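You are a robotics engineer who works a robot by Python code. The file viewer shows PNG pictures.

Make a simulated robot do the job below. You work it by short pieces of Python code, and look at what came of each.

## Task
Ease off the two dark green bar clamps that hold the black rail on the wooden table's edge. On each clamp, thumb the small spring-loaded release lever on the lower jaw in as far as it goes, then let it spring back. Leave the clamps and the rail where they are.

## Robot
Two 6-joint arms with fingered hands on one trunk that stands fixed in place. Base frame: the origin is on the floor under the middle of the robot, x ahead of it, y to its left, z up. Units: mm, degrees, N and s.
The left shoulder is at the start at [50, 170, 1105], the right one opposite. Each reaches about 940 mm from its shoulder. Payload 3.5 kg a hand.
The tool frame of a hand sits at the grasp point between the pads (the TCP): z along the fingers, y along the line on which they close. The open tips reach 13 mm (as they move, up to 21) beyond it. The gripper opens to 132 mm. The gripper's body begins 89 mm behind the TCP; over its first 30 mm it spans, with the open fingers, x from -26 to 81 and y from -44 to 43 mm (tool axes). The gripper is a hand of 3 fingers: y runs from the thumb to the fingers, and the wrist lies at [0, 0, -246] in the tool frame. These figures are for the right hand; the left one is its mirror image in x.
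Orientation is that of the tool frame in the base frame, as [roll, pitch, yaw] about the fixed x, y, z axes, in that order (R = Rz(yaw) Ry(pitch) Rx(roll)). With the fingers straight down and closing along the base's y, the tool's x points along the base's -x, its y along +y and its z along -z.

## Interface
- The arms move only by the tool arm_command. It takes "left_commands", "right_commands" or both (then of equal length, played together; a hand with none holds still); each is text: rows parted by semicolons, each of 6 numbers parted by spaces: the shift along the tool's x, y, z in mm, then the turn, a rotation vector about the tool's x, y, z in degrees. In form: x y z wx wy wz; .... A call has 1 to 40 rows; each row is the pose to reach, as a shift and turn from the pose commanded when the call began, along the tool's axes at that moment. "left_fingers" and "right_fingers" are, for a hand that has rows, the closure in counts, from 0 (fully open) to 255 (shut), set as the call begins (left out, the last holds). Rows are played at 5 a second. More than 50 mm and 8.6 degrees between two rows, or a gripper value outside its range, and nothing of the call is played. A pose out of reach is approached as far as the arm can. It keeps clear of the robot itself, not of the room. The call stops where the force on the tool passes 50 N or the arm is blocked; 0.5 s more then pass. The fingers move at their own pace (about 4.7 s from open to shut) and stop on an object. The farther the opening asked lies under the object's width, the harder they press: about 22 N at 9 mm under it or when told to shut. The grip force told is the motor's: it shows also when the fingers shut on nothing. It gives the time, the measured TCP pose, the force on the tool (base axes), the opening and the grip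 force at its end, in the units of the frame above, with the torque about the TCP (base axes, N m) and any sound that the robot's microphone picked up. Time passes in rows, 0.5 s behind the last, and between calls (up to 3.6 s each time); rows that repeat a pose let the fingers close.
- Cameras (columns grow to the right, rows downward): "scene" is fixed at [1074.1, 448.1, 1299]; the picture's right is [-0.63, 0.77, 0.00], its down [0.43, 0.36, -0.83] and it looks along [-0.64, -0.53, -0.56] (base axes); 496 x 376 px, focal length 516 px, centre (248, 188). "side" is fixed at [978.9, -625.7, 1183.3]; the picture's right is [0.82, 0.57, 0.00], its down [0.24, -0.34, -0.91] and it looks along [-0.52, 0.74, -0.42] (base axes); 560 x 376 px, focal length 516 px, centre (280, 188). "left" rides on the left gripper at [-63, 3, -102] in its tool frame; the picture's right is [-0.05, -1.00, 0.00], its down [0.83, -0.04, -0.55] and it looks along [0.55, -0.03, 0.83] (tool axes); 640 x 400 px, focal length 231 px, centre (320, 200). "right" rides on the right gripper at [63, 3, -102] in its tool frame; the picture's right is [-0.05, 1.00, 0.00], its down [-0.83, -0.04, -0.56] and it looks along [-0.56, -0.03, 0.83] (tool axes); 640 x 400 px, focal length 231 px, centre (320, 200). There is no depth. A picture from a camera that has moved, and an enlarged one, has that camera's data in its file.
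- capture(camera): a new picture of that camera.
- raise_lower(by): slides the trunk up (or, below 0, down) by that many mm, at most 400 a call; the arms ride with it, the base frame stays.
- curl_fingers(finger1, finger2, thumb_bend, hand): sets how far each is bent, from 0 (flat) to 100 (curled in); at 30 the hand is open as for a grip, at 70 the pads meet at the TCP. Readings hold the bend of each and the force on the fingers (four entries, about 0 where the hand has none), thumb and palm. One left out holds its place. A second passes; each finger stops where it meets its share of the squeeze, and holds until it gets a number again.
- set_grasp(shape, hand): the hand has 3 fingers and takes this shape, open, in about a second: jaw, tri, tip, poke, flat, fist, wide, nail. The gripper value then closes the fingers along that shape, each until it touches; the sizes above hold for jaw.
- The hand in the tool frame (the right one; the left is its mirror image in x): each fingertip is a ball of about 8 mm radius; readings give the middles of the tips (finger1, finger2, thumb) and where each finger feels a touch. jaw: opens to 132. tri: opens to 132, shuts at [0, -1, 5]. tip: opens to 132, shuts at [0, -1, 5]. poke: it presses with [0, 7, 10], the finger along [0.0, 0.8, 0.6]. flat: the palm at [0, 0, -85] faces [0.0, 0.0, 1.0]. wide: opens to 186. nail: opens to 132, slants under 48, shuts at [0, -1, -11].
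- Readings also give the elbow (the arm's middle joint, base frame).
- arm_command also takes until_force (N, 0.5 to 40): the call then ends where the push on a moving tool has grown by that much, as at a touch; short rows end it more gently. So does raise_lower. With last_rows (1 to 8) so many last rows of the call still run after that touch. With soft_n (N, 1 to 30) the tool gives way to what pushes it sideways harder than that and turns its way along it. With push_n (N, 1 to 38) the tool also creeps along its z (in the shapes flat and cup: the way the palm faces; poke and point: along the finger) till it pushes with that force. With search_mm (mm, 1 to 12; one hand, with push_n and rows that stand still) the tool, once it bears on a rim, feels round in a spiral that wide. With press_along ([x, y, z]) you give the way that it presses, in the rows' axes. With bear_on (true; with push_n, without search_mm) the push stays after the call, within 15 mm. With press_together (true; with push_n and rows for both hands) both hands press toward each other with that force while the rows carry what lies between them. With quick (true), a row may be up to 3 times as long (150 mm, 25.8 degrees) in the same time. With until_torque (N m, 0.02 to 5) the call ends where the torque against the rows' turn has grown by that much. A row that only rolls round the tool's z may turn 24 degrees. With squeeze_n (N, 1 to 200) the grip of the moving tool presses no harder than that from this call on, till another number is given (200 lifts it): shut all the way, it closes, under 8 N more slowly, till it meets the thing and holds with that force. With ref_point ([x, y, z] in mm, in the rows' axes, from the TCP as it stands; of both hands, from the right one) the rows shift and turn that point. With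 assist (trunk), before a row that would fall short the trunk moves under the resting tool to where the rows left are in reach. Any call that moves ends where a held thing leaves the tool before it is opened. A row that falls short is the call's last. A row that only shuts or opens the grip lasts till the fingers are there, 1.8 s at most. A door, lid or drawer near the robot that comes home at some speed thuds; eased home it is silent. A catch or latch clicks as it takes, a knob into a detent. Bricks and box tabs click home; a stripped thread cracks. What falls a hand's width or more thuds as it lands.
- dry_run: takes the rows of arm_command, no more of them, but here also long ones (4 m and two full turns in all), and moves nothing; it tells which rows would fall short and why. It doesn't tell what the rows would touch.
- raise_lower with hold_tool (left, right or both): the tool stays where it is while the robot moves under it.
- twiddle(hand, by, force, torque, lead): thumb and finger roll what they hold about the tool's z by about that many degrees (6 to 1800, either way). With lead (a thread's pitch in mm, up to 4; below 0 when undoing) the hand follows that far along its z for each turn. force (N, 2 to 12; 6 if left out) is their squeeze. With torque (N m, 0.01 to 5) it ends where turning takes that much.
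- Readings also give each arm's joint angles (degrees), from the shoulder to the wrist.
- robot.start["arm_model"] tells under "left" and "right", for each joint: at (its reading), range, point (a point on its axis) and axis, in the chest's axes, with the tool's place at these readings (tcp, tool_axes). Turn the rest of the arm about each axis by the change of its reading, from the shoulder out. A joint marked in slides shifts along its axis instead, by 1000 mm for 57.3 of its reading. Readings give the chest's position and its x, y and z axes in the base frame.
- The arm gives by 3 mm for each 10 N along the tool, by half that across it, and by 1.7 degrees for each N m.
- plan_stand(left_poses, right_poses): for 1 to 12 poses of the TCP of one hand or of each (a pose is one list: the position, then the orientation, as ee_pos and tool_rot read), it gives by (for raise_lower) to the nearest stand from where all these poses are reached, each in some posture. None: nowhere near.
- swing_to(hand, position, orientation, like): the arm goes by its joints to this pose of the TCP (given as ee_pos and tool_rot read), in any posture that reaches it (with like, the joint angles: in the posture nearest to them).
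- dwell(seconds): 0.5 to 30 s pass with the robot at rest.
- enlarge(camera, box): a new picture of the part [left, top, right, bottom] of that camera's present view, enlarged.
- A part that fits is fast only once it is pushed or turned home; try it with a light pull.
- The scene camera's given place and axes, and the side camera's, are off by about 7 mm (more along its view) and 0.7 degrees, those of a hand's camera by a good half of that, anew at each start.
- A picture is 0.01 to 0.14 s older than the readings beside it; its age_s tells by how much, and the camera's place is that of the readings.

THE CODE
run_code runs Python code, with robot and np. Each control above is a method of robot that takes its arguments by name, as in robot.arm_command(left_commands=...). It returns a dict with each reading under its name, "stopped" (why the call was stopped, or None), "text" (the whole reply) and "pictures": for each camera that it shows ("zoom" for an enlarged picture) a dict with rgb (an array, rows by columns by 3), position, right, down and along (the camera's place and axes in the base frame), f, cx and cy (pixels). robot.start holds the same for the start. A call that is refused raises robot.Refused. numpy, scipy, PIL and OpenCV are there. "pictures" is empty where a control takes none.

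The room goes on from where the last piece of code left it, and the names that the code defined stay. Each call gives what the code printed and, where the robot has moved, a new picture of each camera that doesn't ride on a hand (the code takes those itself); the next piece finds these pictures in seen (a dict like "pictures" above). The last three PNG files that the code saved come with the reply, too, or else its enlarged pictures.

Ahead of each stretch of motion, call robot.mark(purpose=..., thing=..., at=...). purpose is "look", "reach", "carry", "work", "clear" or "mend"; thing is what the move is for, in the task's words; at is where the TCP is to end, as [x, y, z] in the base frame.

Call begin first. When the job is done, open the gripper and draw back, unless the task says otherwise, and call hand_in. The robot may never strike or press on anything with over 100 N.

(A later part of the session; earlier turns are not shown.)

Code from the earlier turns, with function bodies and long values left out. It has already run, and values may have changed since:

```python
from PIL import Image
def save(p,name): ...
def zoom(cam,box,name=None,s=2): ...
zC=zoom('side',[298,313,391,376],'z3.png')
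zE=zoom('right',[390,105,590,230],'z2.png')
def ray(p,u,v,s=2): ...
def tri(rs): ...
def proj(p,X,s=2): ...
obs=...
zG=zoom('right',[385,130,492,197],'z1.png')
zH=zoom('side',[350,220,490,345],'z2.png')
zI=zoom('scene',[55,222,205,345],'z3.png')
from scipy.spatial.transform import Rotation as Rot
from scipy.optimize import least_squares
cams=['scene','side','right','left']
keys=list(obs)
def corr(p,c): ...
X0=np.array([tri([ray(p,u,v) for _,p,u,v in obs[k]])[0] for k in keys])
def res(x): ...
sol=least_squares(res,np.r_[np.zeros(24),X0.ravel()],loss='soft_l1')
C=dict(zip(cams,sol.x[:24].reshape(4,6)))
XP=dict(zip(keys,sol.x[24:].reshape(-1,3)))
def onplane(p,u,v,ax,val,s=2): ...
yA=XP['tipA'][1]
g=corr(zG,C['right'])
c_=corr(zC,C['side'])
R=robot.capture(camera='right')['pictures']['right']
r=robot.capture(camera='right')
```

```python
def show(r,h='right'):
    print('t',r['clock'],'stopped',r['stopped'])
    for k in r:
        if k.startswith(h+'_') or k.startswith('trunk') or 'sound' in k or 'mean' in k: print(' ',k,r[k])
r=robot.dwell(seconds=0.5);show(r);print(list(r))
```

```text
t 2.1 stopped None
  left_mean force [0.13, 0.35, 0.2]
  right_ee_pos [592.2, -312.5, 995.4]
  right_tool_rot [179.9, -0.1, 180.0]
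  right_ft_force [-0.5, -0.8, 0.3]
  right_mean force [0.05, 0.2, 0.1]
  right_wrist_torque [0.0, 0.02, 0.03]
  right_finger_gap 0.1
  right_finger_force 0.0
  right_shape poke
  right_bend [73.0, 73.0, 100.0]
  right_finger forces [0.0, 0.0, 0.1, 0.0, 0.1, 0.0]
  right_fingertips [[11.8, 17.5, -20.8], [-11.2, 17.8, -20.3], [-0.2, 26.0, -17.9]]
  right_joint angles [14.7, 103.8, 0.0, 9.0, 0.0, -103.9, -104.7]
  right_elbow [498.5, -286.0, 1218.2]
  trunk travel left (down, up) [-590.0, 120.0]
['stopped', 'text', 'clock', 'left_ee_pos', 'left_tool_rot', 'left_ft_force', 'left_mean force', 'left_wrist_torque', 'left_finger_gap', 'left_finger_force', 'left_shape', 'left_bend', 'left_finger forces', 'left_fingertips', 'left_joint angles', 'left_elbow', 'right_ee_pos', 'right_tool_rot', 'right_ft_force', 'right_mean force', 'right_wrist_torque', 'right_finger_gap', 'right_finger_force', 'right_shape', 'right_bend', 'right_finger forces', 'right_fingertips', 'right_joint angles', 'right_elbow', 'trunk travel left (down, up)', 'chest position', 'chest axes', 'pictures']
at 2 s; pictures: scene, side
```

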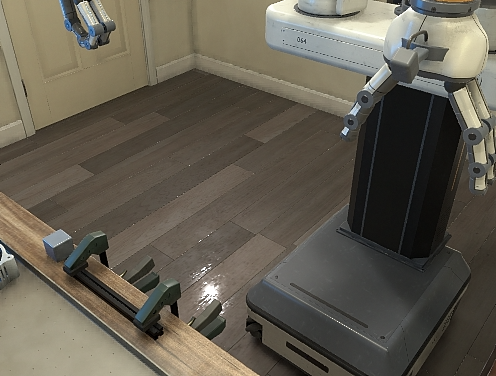

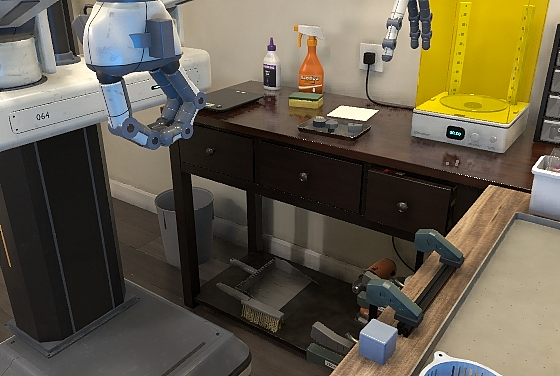

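```python
r=robot.curl_fingers(thumb_bend=55,hand='right');show(r)
def pose(r,h='right'): return np.array(r[h+'_ee_pos'],float),Rot.from_euler('xyz',r[h+'_tool_rot'],degrees=True).as_matrix()
def rows(p0,R0,poses):
    out=[]
    for p,Rm in poses:
        out.append(' '.join('%.2f'%v for v in np.r_[R0.T@(np.array(p)-p0),Rot.from_matrix(R0.T@Rm).as_rotvec(degrees=True)]))
    return '; '.join(out)
def line(p0,R0,p1,R1,n):
    rv=Rot.from_matrix(R0.T@R1).as_rotvec();o=[]
    for i in range(1,n+1):
        t=i/n;s=t*t*(3-2*t)
        o.append((p0+(p1-p0)*s,R0@Rot.from_rotvec(rv*s).as_matrix()))
    return o
th=np.radians(25);RP=np.array([[-np.cos(th),0,-np.sin(th)],[0,1,0],[np.sin(th),0,-np.cos(th)]]).T
tip=np.array(r['right_fingertips'][2]);p0,R0=pose(r)
hovA=np.array([723,-109.7,732])-RP@tip;print(hovA)
path=line(p0,R0,hovA,RP,14)
print(robot.dry_run(right_commands=rows(p0,R0,path+[(hovA+[0,0,-40],RP),(hovA,RP),(hovA+[0,160,0],RP),(hovA+[0,160,-40],RP)]))['text'])
zoom('side',[40,0,300,220],'z1.png');save(robot.capture(camera='right')['pictures']['right'],'z3.png')
```

```text
t 4.0 stopped None
  left_mean force [0.02, -0.2, -0.22]
  right_ee_pos [591.9, -311.4, 996.5]
  right_tool_rot [179.9, -0.1, 180.0]
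  right_ft_force [0.4, -0.3, -0.3]
  right_mean force [0.07, 0.16, -0.16]
  right_wrist_torque [-0.01, -0.01, 0.0]
  right_finger_gap 0.1
  right_finger_force 0.0
  right_shape fingers
  right_bend [75.0, 75.0, 95.0]
  right_finger forces [0.1, 0.0, 0.0, 0.1, 0.0, 0.1]
  right_fingertips [[11.8, 13.9, -23.8], [-12.1, 14.1, -23.6], [0.3, 21.8, -24.1]]
  right_joint angles [14.7, 104.0, 0.0, 9.0, 0.0, -104.0, -104.7]
  right_elbow [497.2, -287.3, 1223.3]
  trunk travel left (down, up) [-590.0, 120.0]
[ 733.46 -131.5   710.28]
every row is in reach
right fingertips at the last pose, as now bent (base frame): [[713.0, 41.0, 687.0], [735.0, 41.0, 697.0], [724.0, 49.0, 692.0]]
at 4 s; pictures: scene, side, z1.png, z3.png
```

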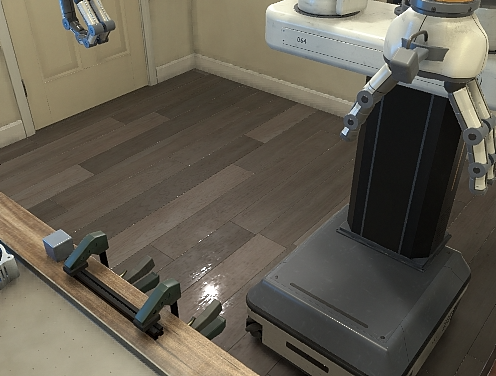

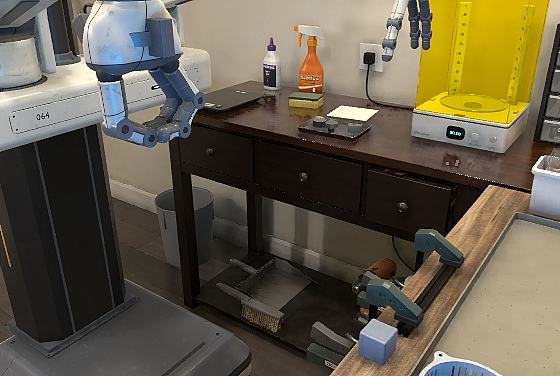

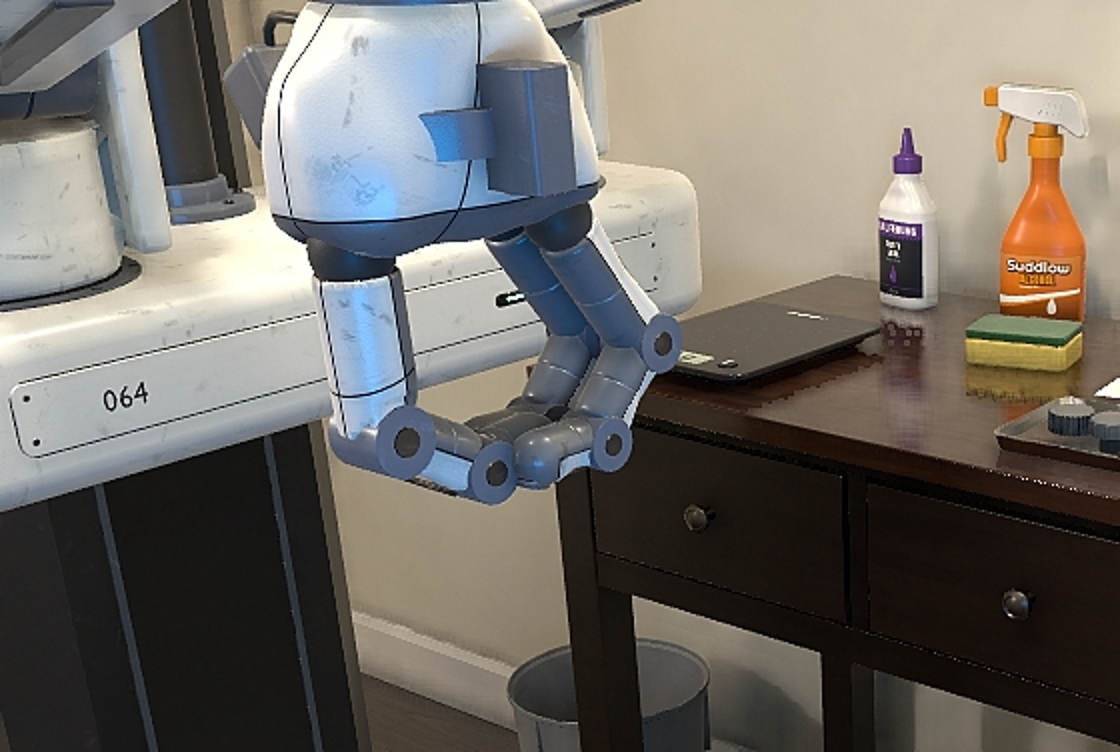

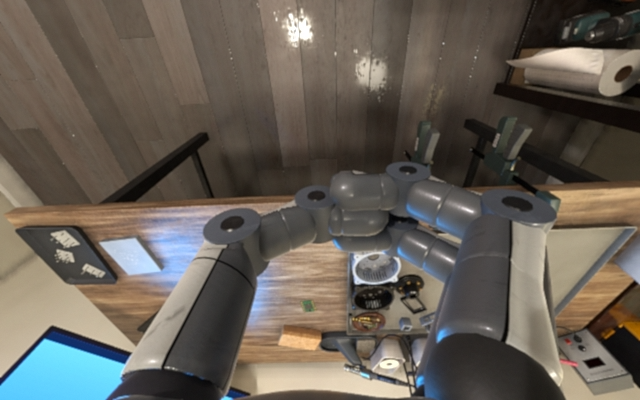

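```python
robot.mark(purpose='mend',thing='thumb caught between the fingers',at=r['right_ee_pos'])
r=robot.curl_fingers(finger1=48,finger2=48,thumb_bend=55,hand='right');show(r)
save(robot.capture(camera='right')['pictures']['right'],'z3.png')
```

```text
t 5.3 stopped None
  left_mean force [-0.2, -0.24, -0.16]
  right_ee_pos [591.9, -311.4, 996.3]
  right_tool_rot [179.9, -0.1, 180.0]
  right_ft_force [-0.1, -0.7, 0.8]
  right_mean force [-0.1, 0.0, 0.0]
  right_wrist_torque [0.01, -0.03, -0.01]
  right_finger_gap 0.1
  right_finger_force 0.0
  right_shape fingers
  right_bend [75.0, 75.0, 87.0]
  right_finger forces [0.0, 0.1, 0.0, 0.1, 0.0, 0.0]
  right_fingertips [[12.2, 9.4, -17.4], [-12.4, 9.8, -17.3], [-0.2, 15.4, -15.7]]
  right_joint angles [14.7, 104.0, 0.0, 9.0, 0.0, -104.0, -104.7]
  right_elbow [497.8, -285.5, 1220.6]
  trunk travel left (down, up) [-590.0, 120.0]
at 5 s; pictures: scene, side, z3.png
```

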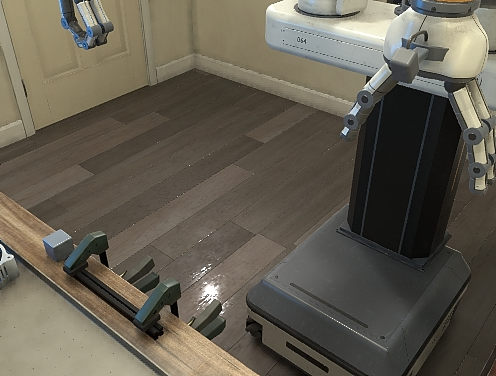

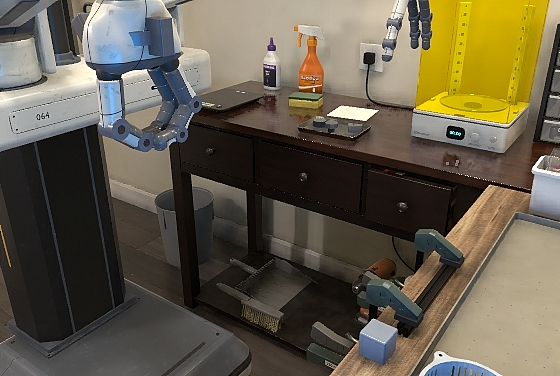

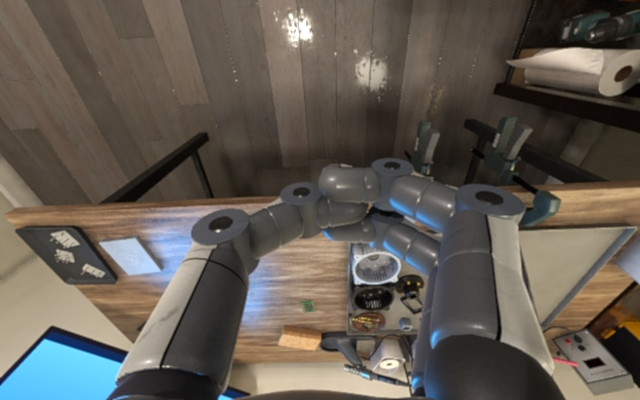

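```python
r=robot.set_grasp(shape='jaw',hand='right');show(r)
save(robot.capture(camera='right')['pictures']['right'],'z3.png')
```

```text
t 6.2 stopped None
  right_ee_pos [591.9, -311.4, 996.3]
  right_tool_rot [179.9, -0.1, 180.0]
  right_ft_force [1.5, -0.1, 0.3]
  right_wrist_torque [0.01, -0.04, 0.0]
  right_finger_gap 132.0
  right_finger_force 0.1
  right_shape jaw
  right_bend [30.0, 30.0, 30.0]
  right_finger forces [0.0, 0.2, 0.1, 0.0, 0.1, 0.0]
  right_fingertips [[12.1, 73.4, 6.3], [-12.2, 73.8, 7.0], [-0.1, -72.7, 6.4]]
  right_joint angles [14.7, 104.0, 0.0, 9.0, 0.0, -104.0, -104.7]
  right_elbow [497.8, -285.5, 1220.6]
  trunk travel left (down, up) [-590.0, 120.0]
at 6 s; pictures: scene, side, z3.png
```

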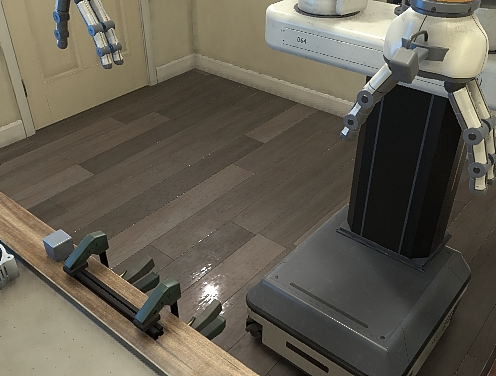

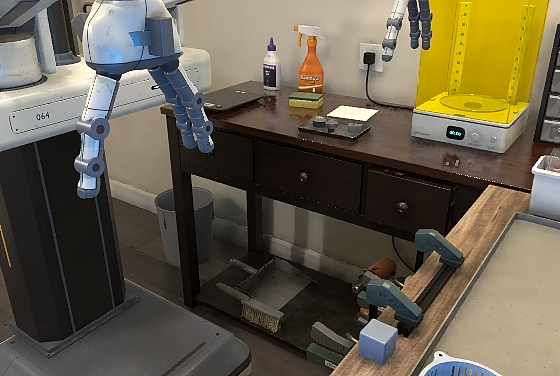

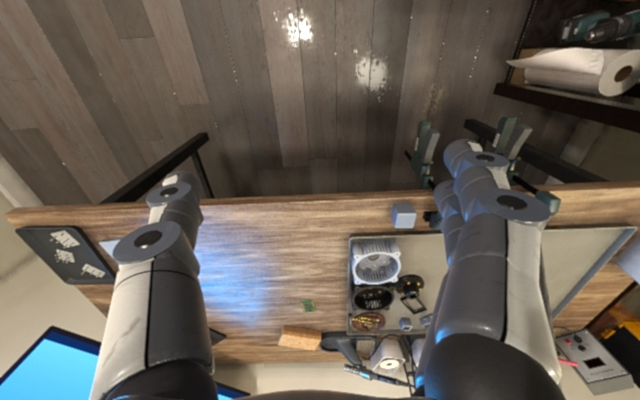

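```python
p0,R0=pose(r);tip=np.array([0,-39,12.])
hovA=np.array([723,-109.7,730])-RP@tip
robot.mark(purpose='reach',thing='release lever of the right-hand bar clamp',at=hovA.round(1).tolist())
r=robot.arm_command(right_commands=rows(p0,R0,line(p0,R0,hovA,RP,15)),right_fingers=140);show(r)
p,Rm=pose(r);print(hovA,'thumb',p+Rm@np.array(r['right_fingertips'][2]))
R1=robot.capture(camera='right')['pictures']['right']
Image.fromarray(R1['rgb']).resize((1280,800),Image.BICUBIC).save('z3.png')
s1=zoom('side',[298,298,391,361],'z1.png');c1=zoom('scene',[85,235,168,298],'z2.png')
```

```text
t 9.5 stopped None
  right_ee_pos [718.1, -71.2, 741.3]
  right_tool_rot [179.9, 24.9, 180.0]
  right_ft_force [-0.7, 0.5, 0.6]
  right_wrist_torque [-0.02, -0.02, 0.0]
  right_finger_gap 59.1
  right_finger_force 0.0
  right_shape jaw
  right_bend [52.0, 52.0, 52.0]
  right_finger forces [0.1, 0.1, 0.1, 0.1, 0.0, 0.0]
  right_fingertips [[12.1, 37.1, 4.9], [-12.1, 37.4, 5.4], [-0.1, -37.6, 3.3]]
  right_joint angles [-9.9, 76.3, 0.0, 9.7, -5.3, -51.7, -77.6]
  right_elbow [516.8, -87.8, 988.6]
  trunk travel left (down, up) [-590.0, 120.0]
[717.93 -70.7  740.88] thumb [ 719.61 -108.79  738.29]
at 10 s; pictures: scene, side, z3.png, z1.png, z2.png
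```

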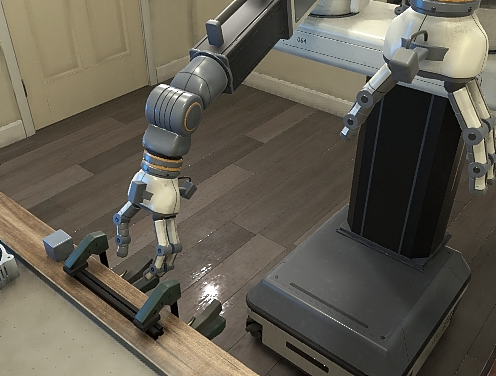

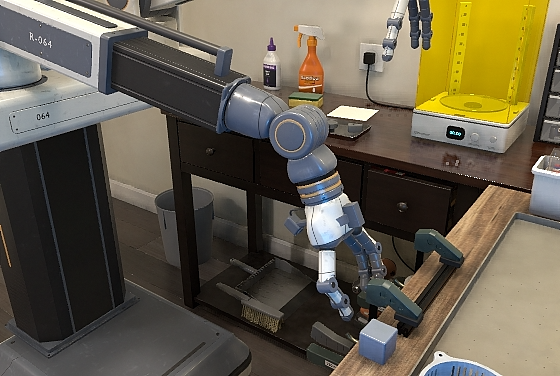

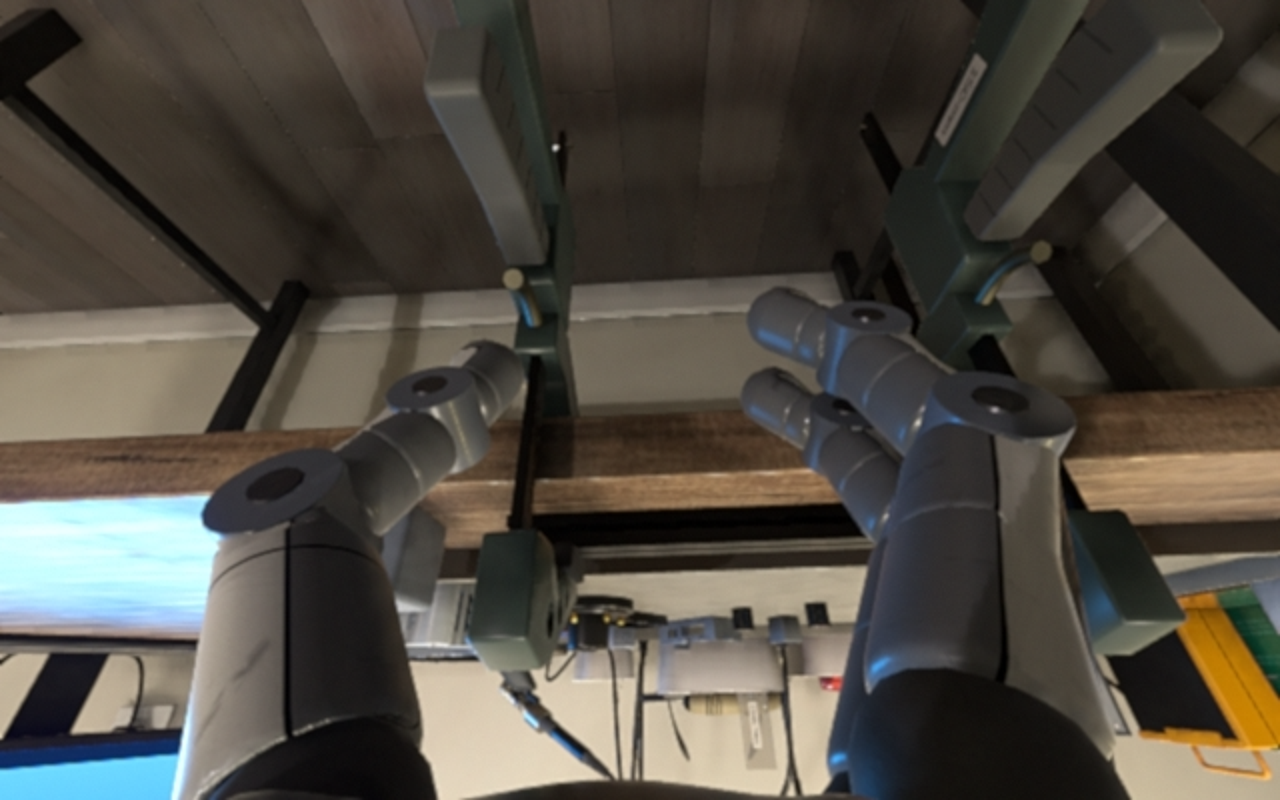

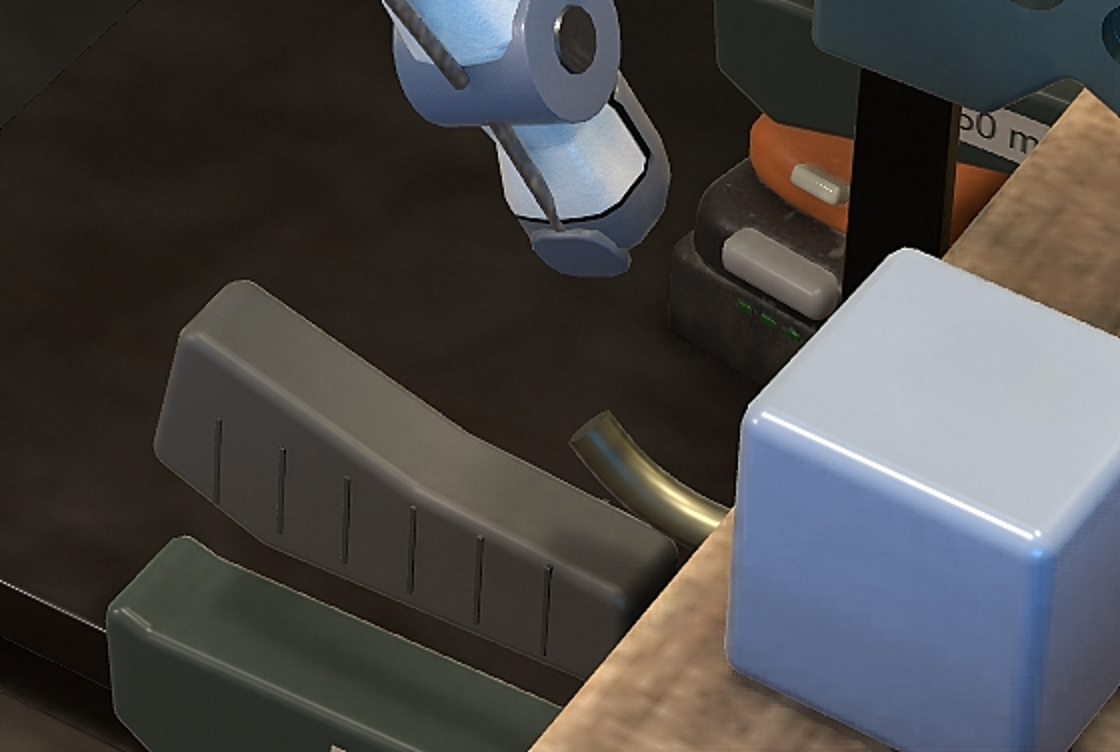

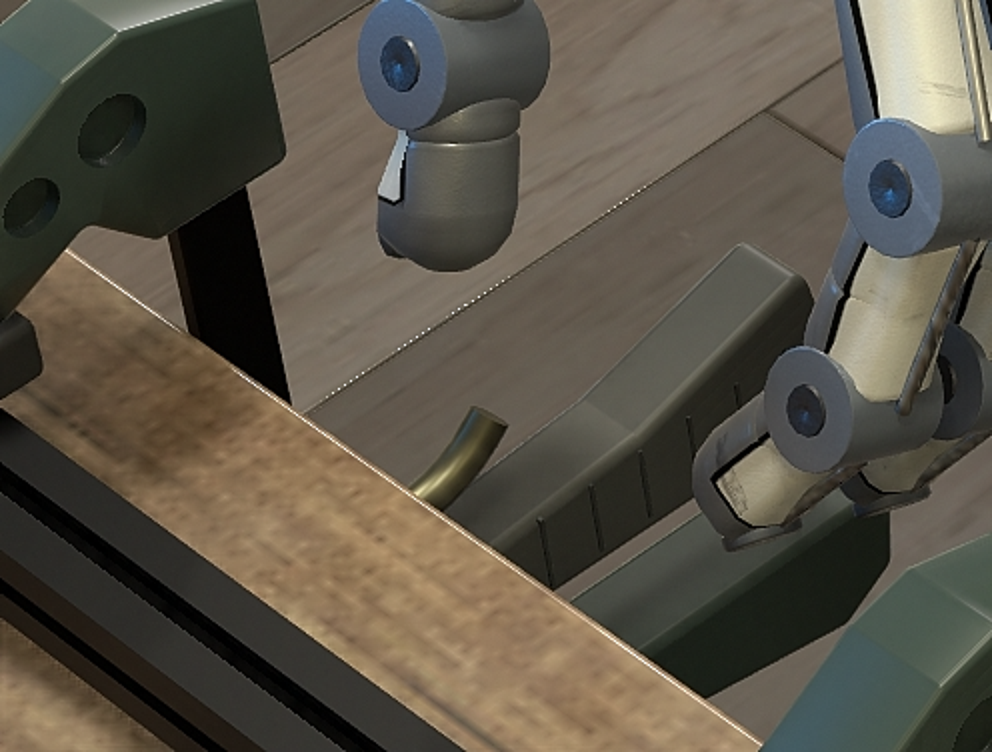

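```python
T=p+Rm@np.array(r['right_fingertips'][2])
print('thumb proj scene',proj(corr(c1,C['scene']),T),'side',proj(corr(s1,C['side']),T),'right',proj(R1,T))
print('thumb tri',tri([ray(corr(c1,C['scene']),448,205),ray(corr(s1,C['side']),592,178)]))
print('tipA proj',proj(R1,XP['tipA']),'tipB',proj(R1,XP['tipB']))
for k,uv in(('tipA',(513,279)),('tipB',(1041,252))):
    print(k,tri([ray(corr(pp,C[c]),u,v) for c,pp,u,v in obs[k]]+[ray(R1,*uv)]*3))
hA=zoom('right',[205,115,312,182],'z1.png');hB=zoom('right',[450,105,557,172],'z2.png')
```

```text
thumb proj scene [455.11 213.04] side [613.11 156.12] right [498.21 380.56]
thumb tri (array([ 718.5, -112. ,  736.9]), [array([-0.2,  0. ,  0.1]), array([ 0.2, -0. , -0.1])])
tipA proj [512.12 277.13] tipB [1044.22  248.28]
tipA (array([ 719.8, -109.6,  700.3]), [array([-0.3,  0.2, -0. ]), array([-0.5, -0.5, -0.3]), array([ 0.5, -0.2,  0.2]), array([-0.3,  0.2, -0.2]), array([0.2, 0.1, 0.1]), array([0.2, 0.1, 0.1]), array([0.2, 0.1, 0.1])])
tipB (array([720.2,  50. , 700.1]), [array([-0.3,  0.5, -0.2]), array([-0.7, -0.4, -0.1]), array([-0.1,  0.1,  0.1]), array([-0.4,  0.5, -0.3]), array([ 0.5, -0.3,  0.2]), array([ 0.5, -0.3,  0.2]), array([ 0.5, -0.3,  0.2])])
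at 10 s; pictures: z1.png, z2.png
```

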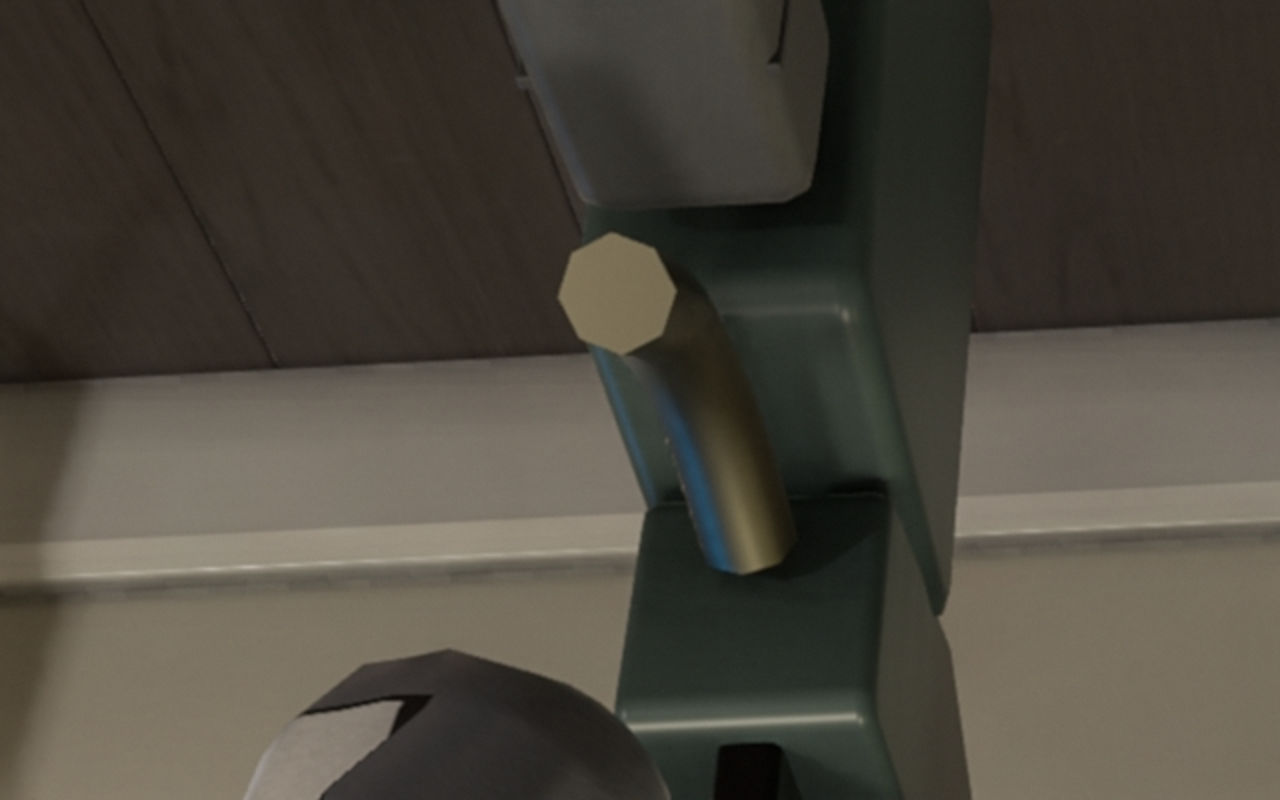

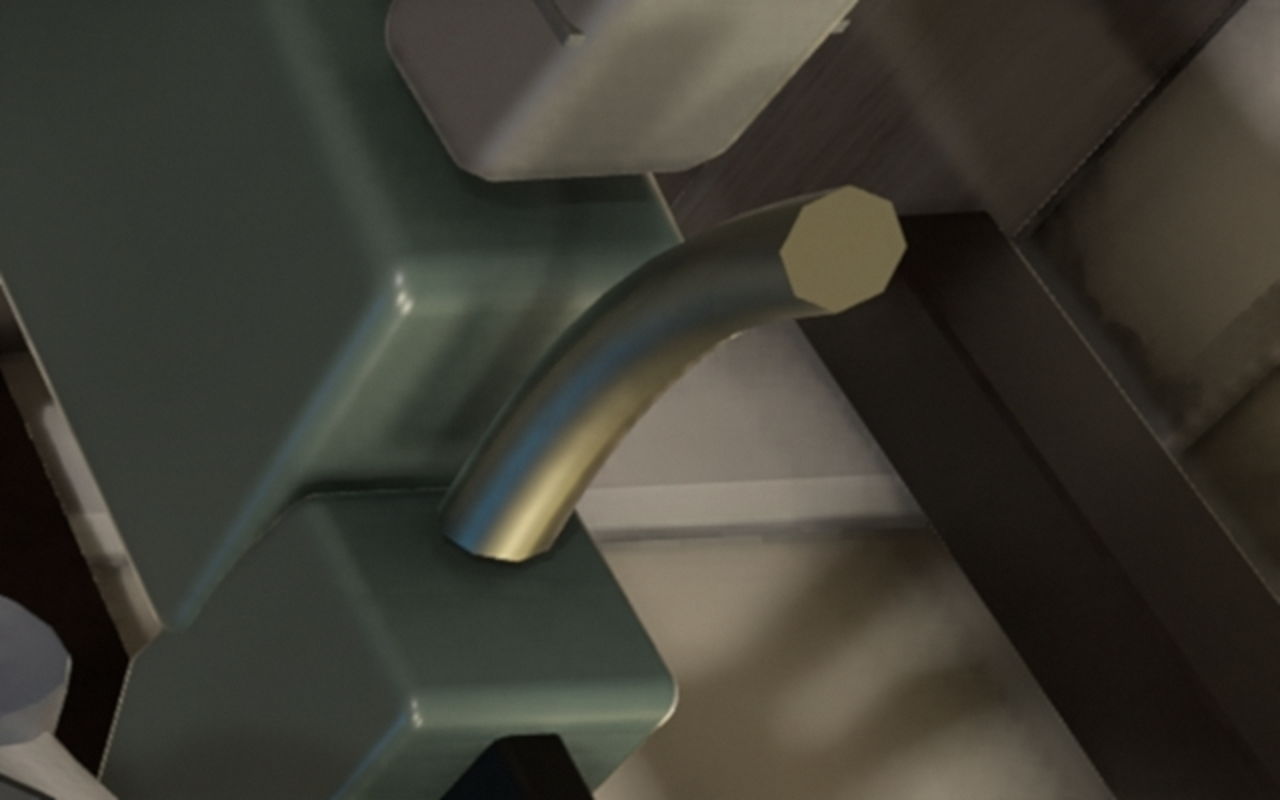

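```python
tip=np.array([0,-37.5,3.6])
def tcp(ball): return np.array(ball,float)-RP@tip
def thumb(r):
    p,Rm=pose(r);return p+Rm@np.array(r['right_fingertips'][2])
def press_path(y): return [(tcp([724.5,y,z]),RP) for z in (714,711.5,709.5,707.5,705.5,703.5,702,700.5,699,697.5,696)]
path=[(tcp(b),RP) for b in ([721,-108.8,734],[722.5,-109.3,729.5],[723.8,-109.5,725],[724.5,-109.5,721],[724.5,-109.5,717])]+press_path(-109.5)
robot.mark(purpose='work',thing='release lever of the right-hand bar clamp',at=path[-1][0].round(1).tolist())
r=robot.arm_command(right_commands=rows(hovA,RP,path),until_force=12);show(r);print('thumb',thumb(r));print(r['text'][:300])
h2=zoom('right',[185,125,345,225],'z3.png');s2=zoom('side',[298,298,391,361],'z1.png');c2=zoom('scene',[85,235,168,298],'z2.png')
```

```text
t 13.2 stopped None
  right_ee_pos [723.6, -73.9, 700.5]
  right_tool_rot [-179.7, 25.1, 180.0]
  right_ft_force [0.2, -0.5, 1.8]
  right_wrist_torque [-0.08, 0.0, 0.02]
  right_finger_gap 59.4
  right_finger_force 0.2
  right_shape jaw
  right_bend [52.0, 52.0, 52.0]
  right_finger forces [0.0, 0.0, 0.0, 0.1, 2.2, 0.0]
  right_fingertips [[12.1, 37.1, 4.9], [-12.1, 37.4, 5.4], [-0.2, -39.4, 3.4]]
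  right_touch [None, None, [1.4, -34.3, 9.5]]
  right_joint angles [-9.7, 72.6, 0.0, 10.6, -5.9, -48.1, -77.2]
  right_elbow [524.6, -88.8, 953.7]
  trunk travel left (down, up) [-590.0, 120.0]
thumb [ 725.14 -113.32  697.69]
clock: 13.2
left_ee_pos: [605.7, 286.9, 1024.0]
left_tool_rot: [-180.0, -0.1, -180.0]
left_ft_force: [0.6, -0.9, -0.5]
left_wrist_torque: [0.0, 0.03, -0.01]
left_finger_gap: 131.9
left_finger_force: 0.1
left_shape: jaw
left_bend: [30.0, 30.0, 30.0]
left_finger forces: [0.0, 0.1, 0.0, 0.1, 0.0, 0.1]
at 13 s; pictures: scene, side, z3.png, z1.png, z2.png
```

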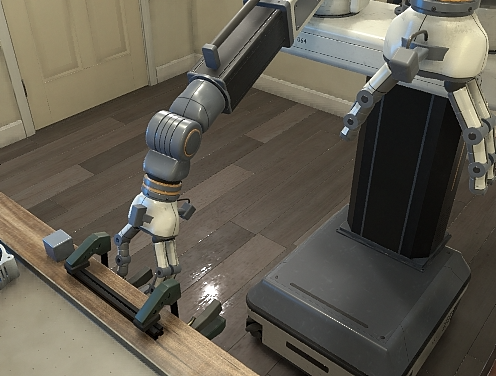

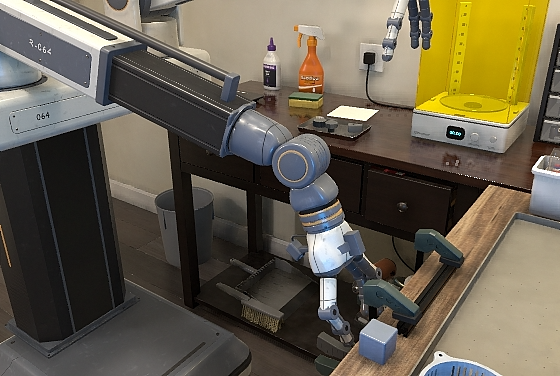

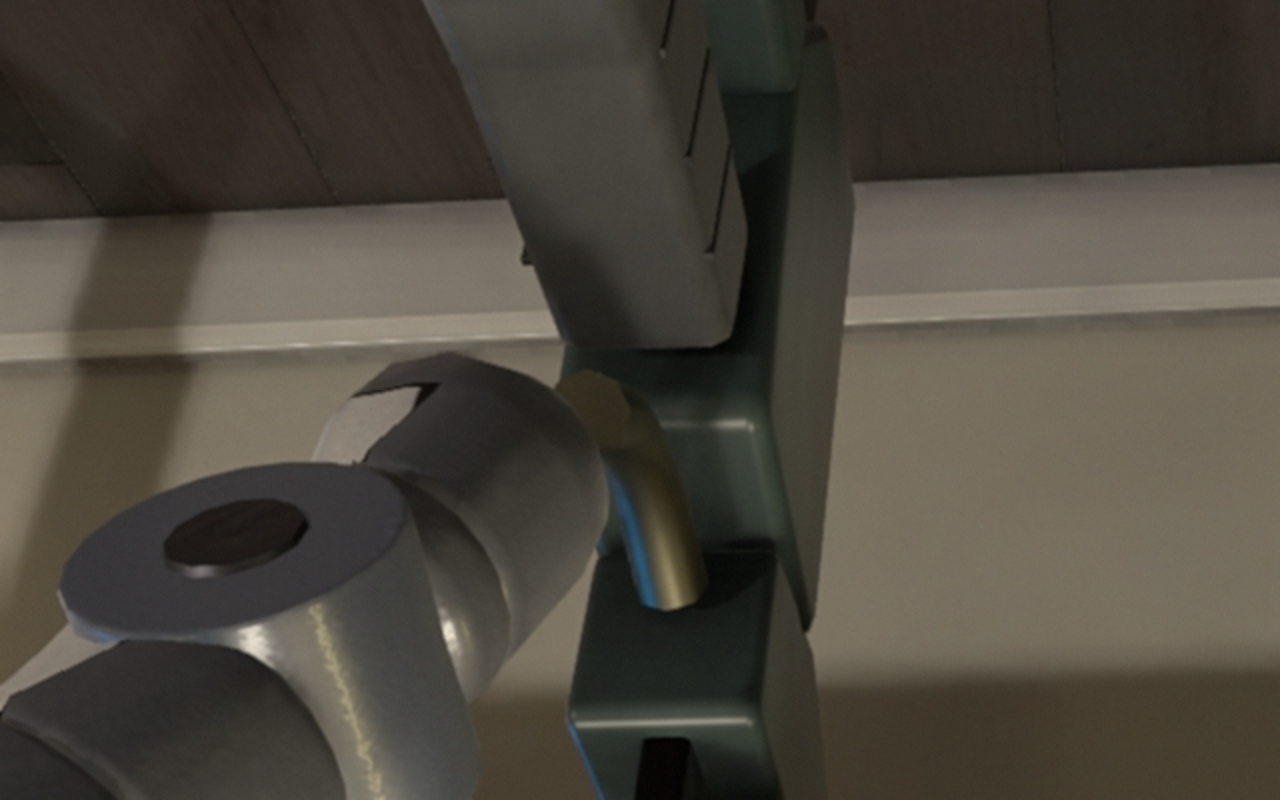

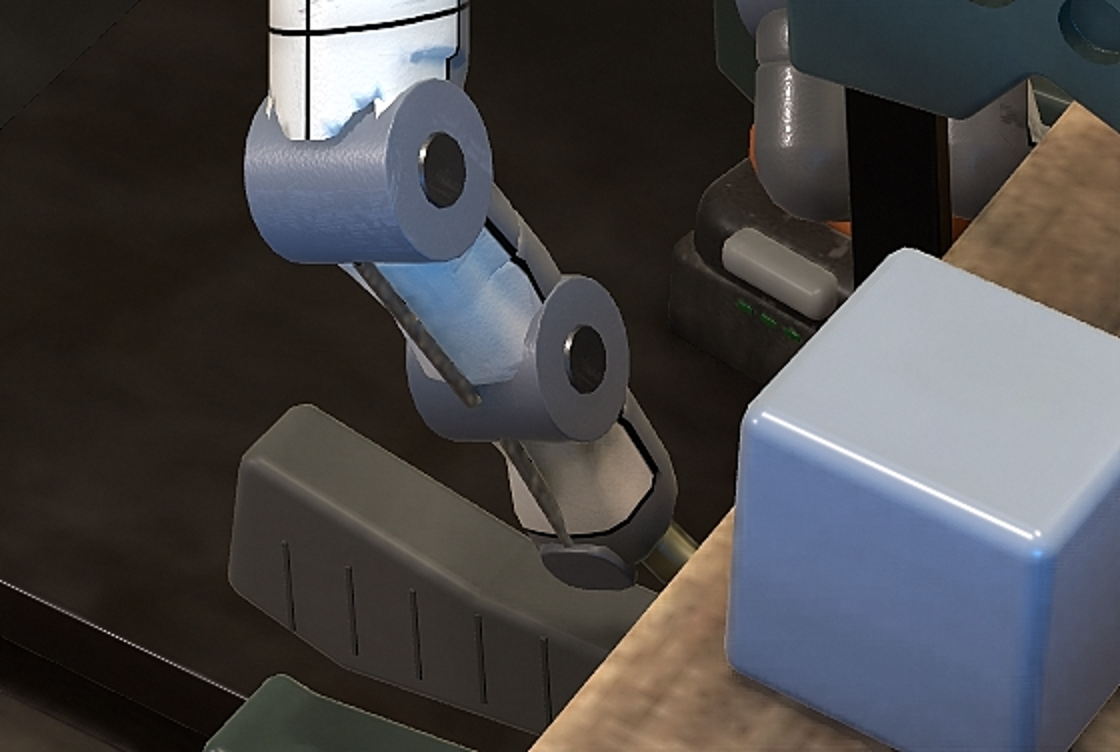

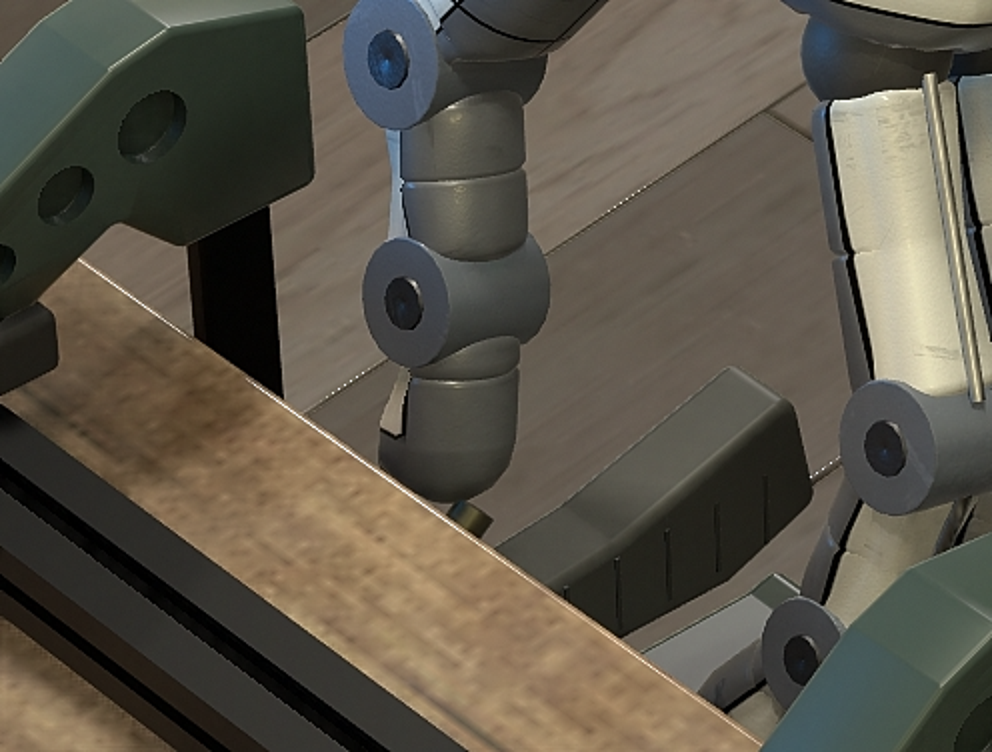

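```python
print(r['text'])
zH2=zoom('side',[350,220,490,345],'z1.png')
zI2=zoom('scene',[55,222,205,345],'z2.png')
R2=robot.capture(camera='right')['pictures']['right']
Image.fromarray(R2['rgb']).resize((1280,800),Image.BICUBIC).save('z3.png')
```

```text
clock: 13.2
left_ee_pos: [605.7, 286.9, 1024.0]
left_tool_rot: [-180.0, -0.1, -180.0]
left_ft_force: [0.6, -0.9, -0.5]
left_wrist_torque: [0.0, 0.03, -0.01]
left_finger_gap: 131.9
left_finger_force: 0.1
left_shape: jaw
left_bend: [30.0, 30.0, 30.0]
left_finger forces: [0.0, 0.1, 0.0, 0.1, 0.0, 0.1]
left_fingertips: [[-12.1, 74.7, 5.6], [12.3, 74.6, 4.9], [0.2, -74.8, 4.2]]
left_joint angles: [11.8, 106.4, 0.0, 9.8, 0.0, -106.4, 78.2]
left_elbow: [512.5, 265.3, 1243.7]
right_ee_pos: [723.6, -73.9, 700.5]
right_tool_rot: [-179.7, 25.1, 180.0]
right_ft_force: [0.2, -0.5, 1.8]
right_wrist_torque: [-0.08, 0.0, 0.02]
right_finger_gap: 59.4
right_finger_force: 0.2
right_shape: jaw
right_bend: [52.0, 52.0, 52.0]
right_finger forces: [0.0, 0.0, 0.0, 0.1, 2.2, 0.0]
right_fingertips: [[12.1, 37.1, 4.9], [-12.1, 37.4, 5.4], [-0.2, -39.4, 3.4]]
right_touch: [-, -, [1.4, -34.3, 9.5]]
right_joint angles: [-9.7, 72.6, 0.0, 10.6, -5.9, -48.1, -77.2]
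right_elbow: [524.6, -88.8, 953.7]
right joints allow a turn about the tool's z of: [250.0, -90.0]
trunk travel left (down, up): [-590.0, 120.0]
chest position: [0.2, -0.7, 1105.6]
chest axes: [[1.0, 0.0, -0.0009], [0.0, 1.0, -0.0002], [0.0009, 0.0002, 1.0]]
at 13 s; pictures: z1.png, z2.png, z3.png
```

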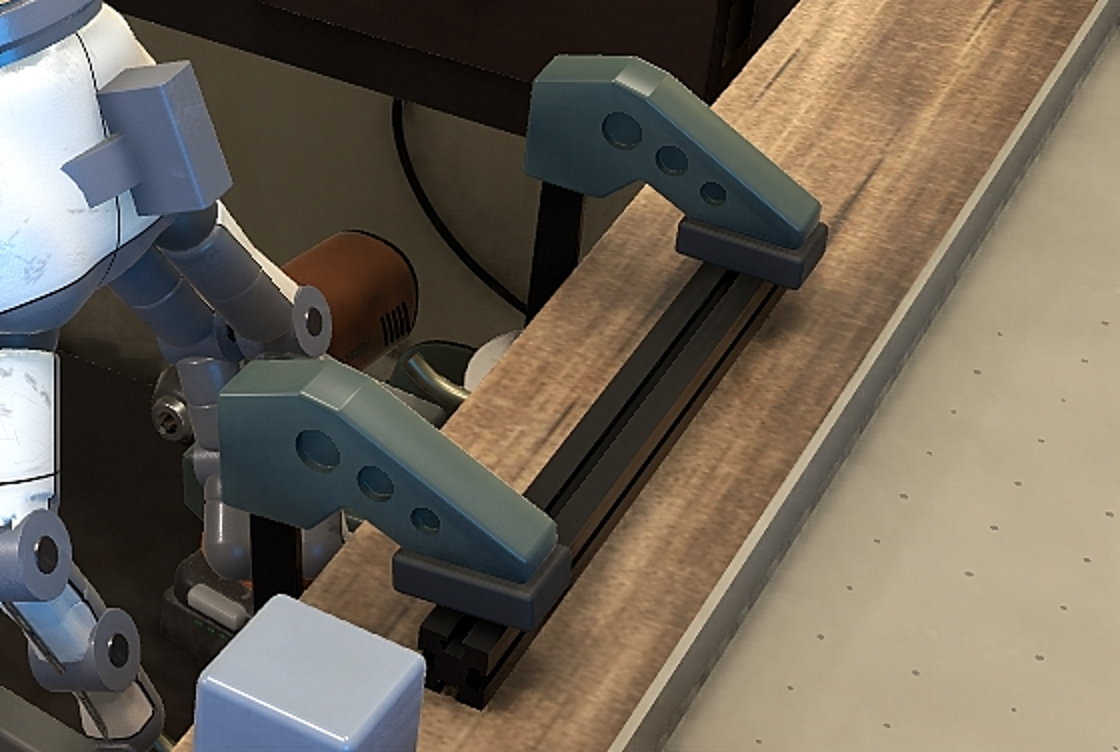

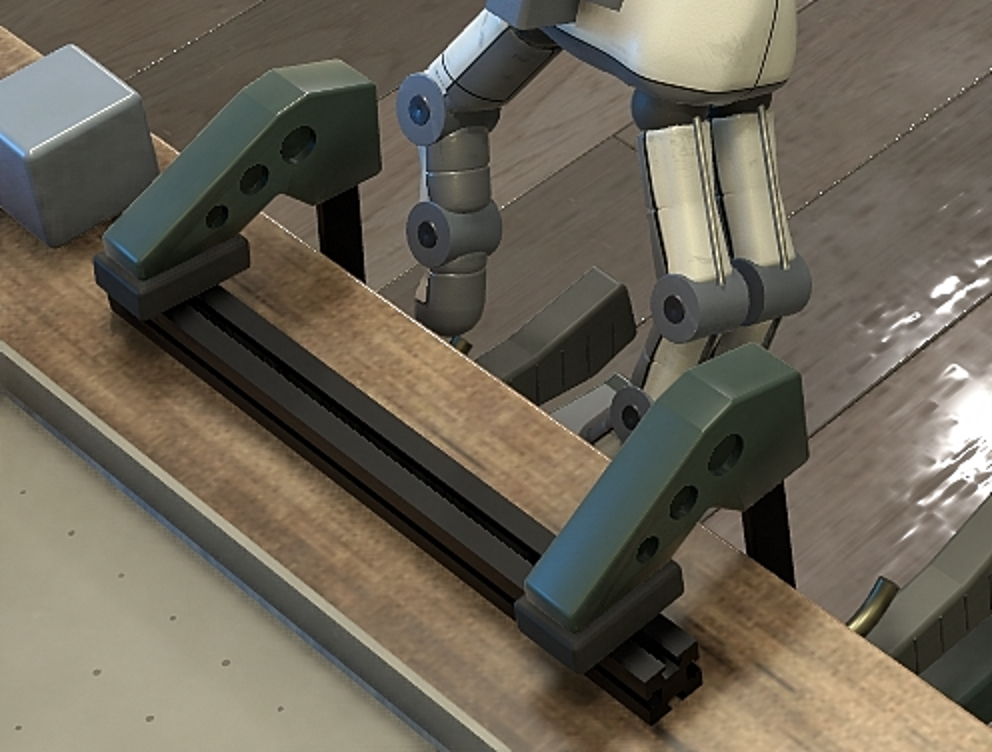

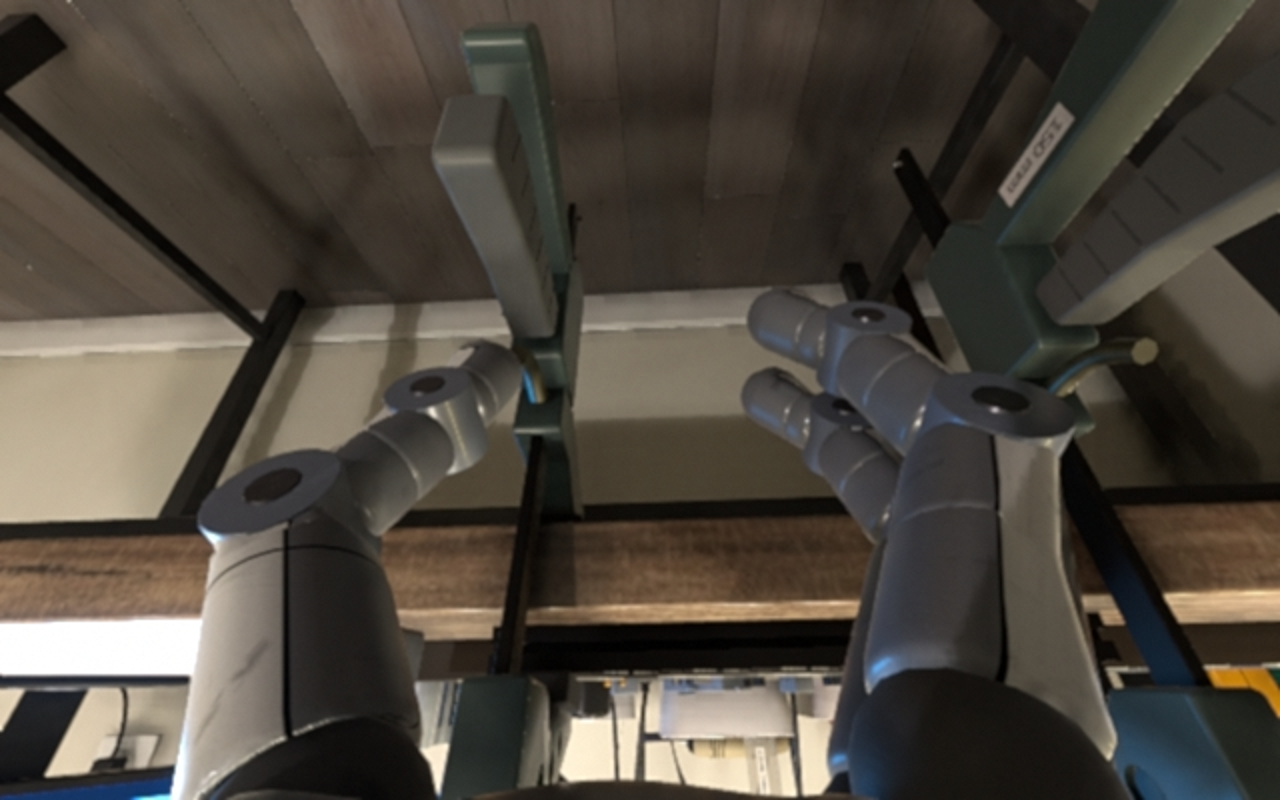

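```python
zF2=zoom('left',[430,0,630,125],'z1.png');h3=zoom('right',[150,100,390,340],'z2.png')
```

```text
at 13 s; pictures: z1.png, z2.png
```

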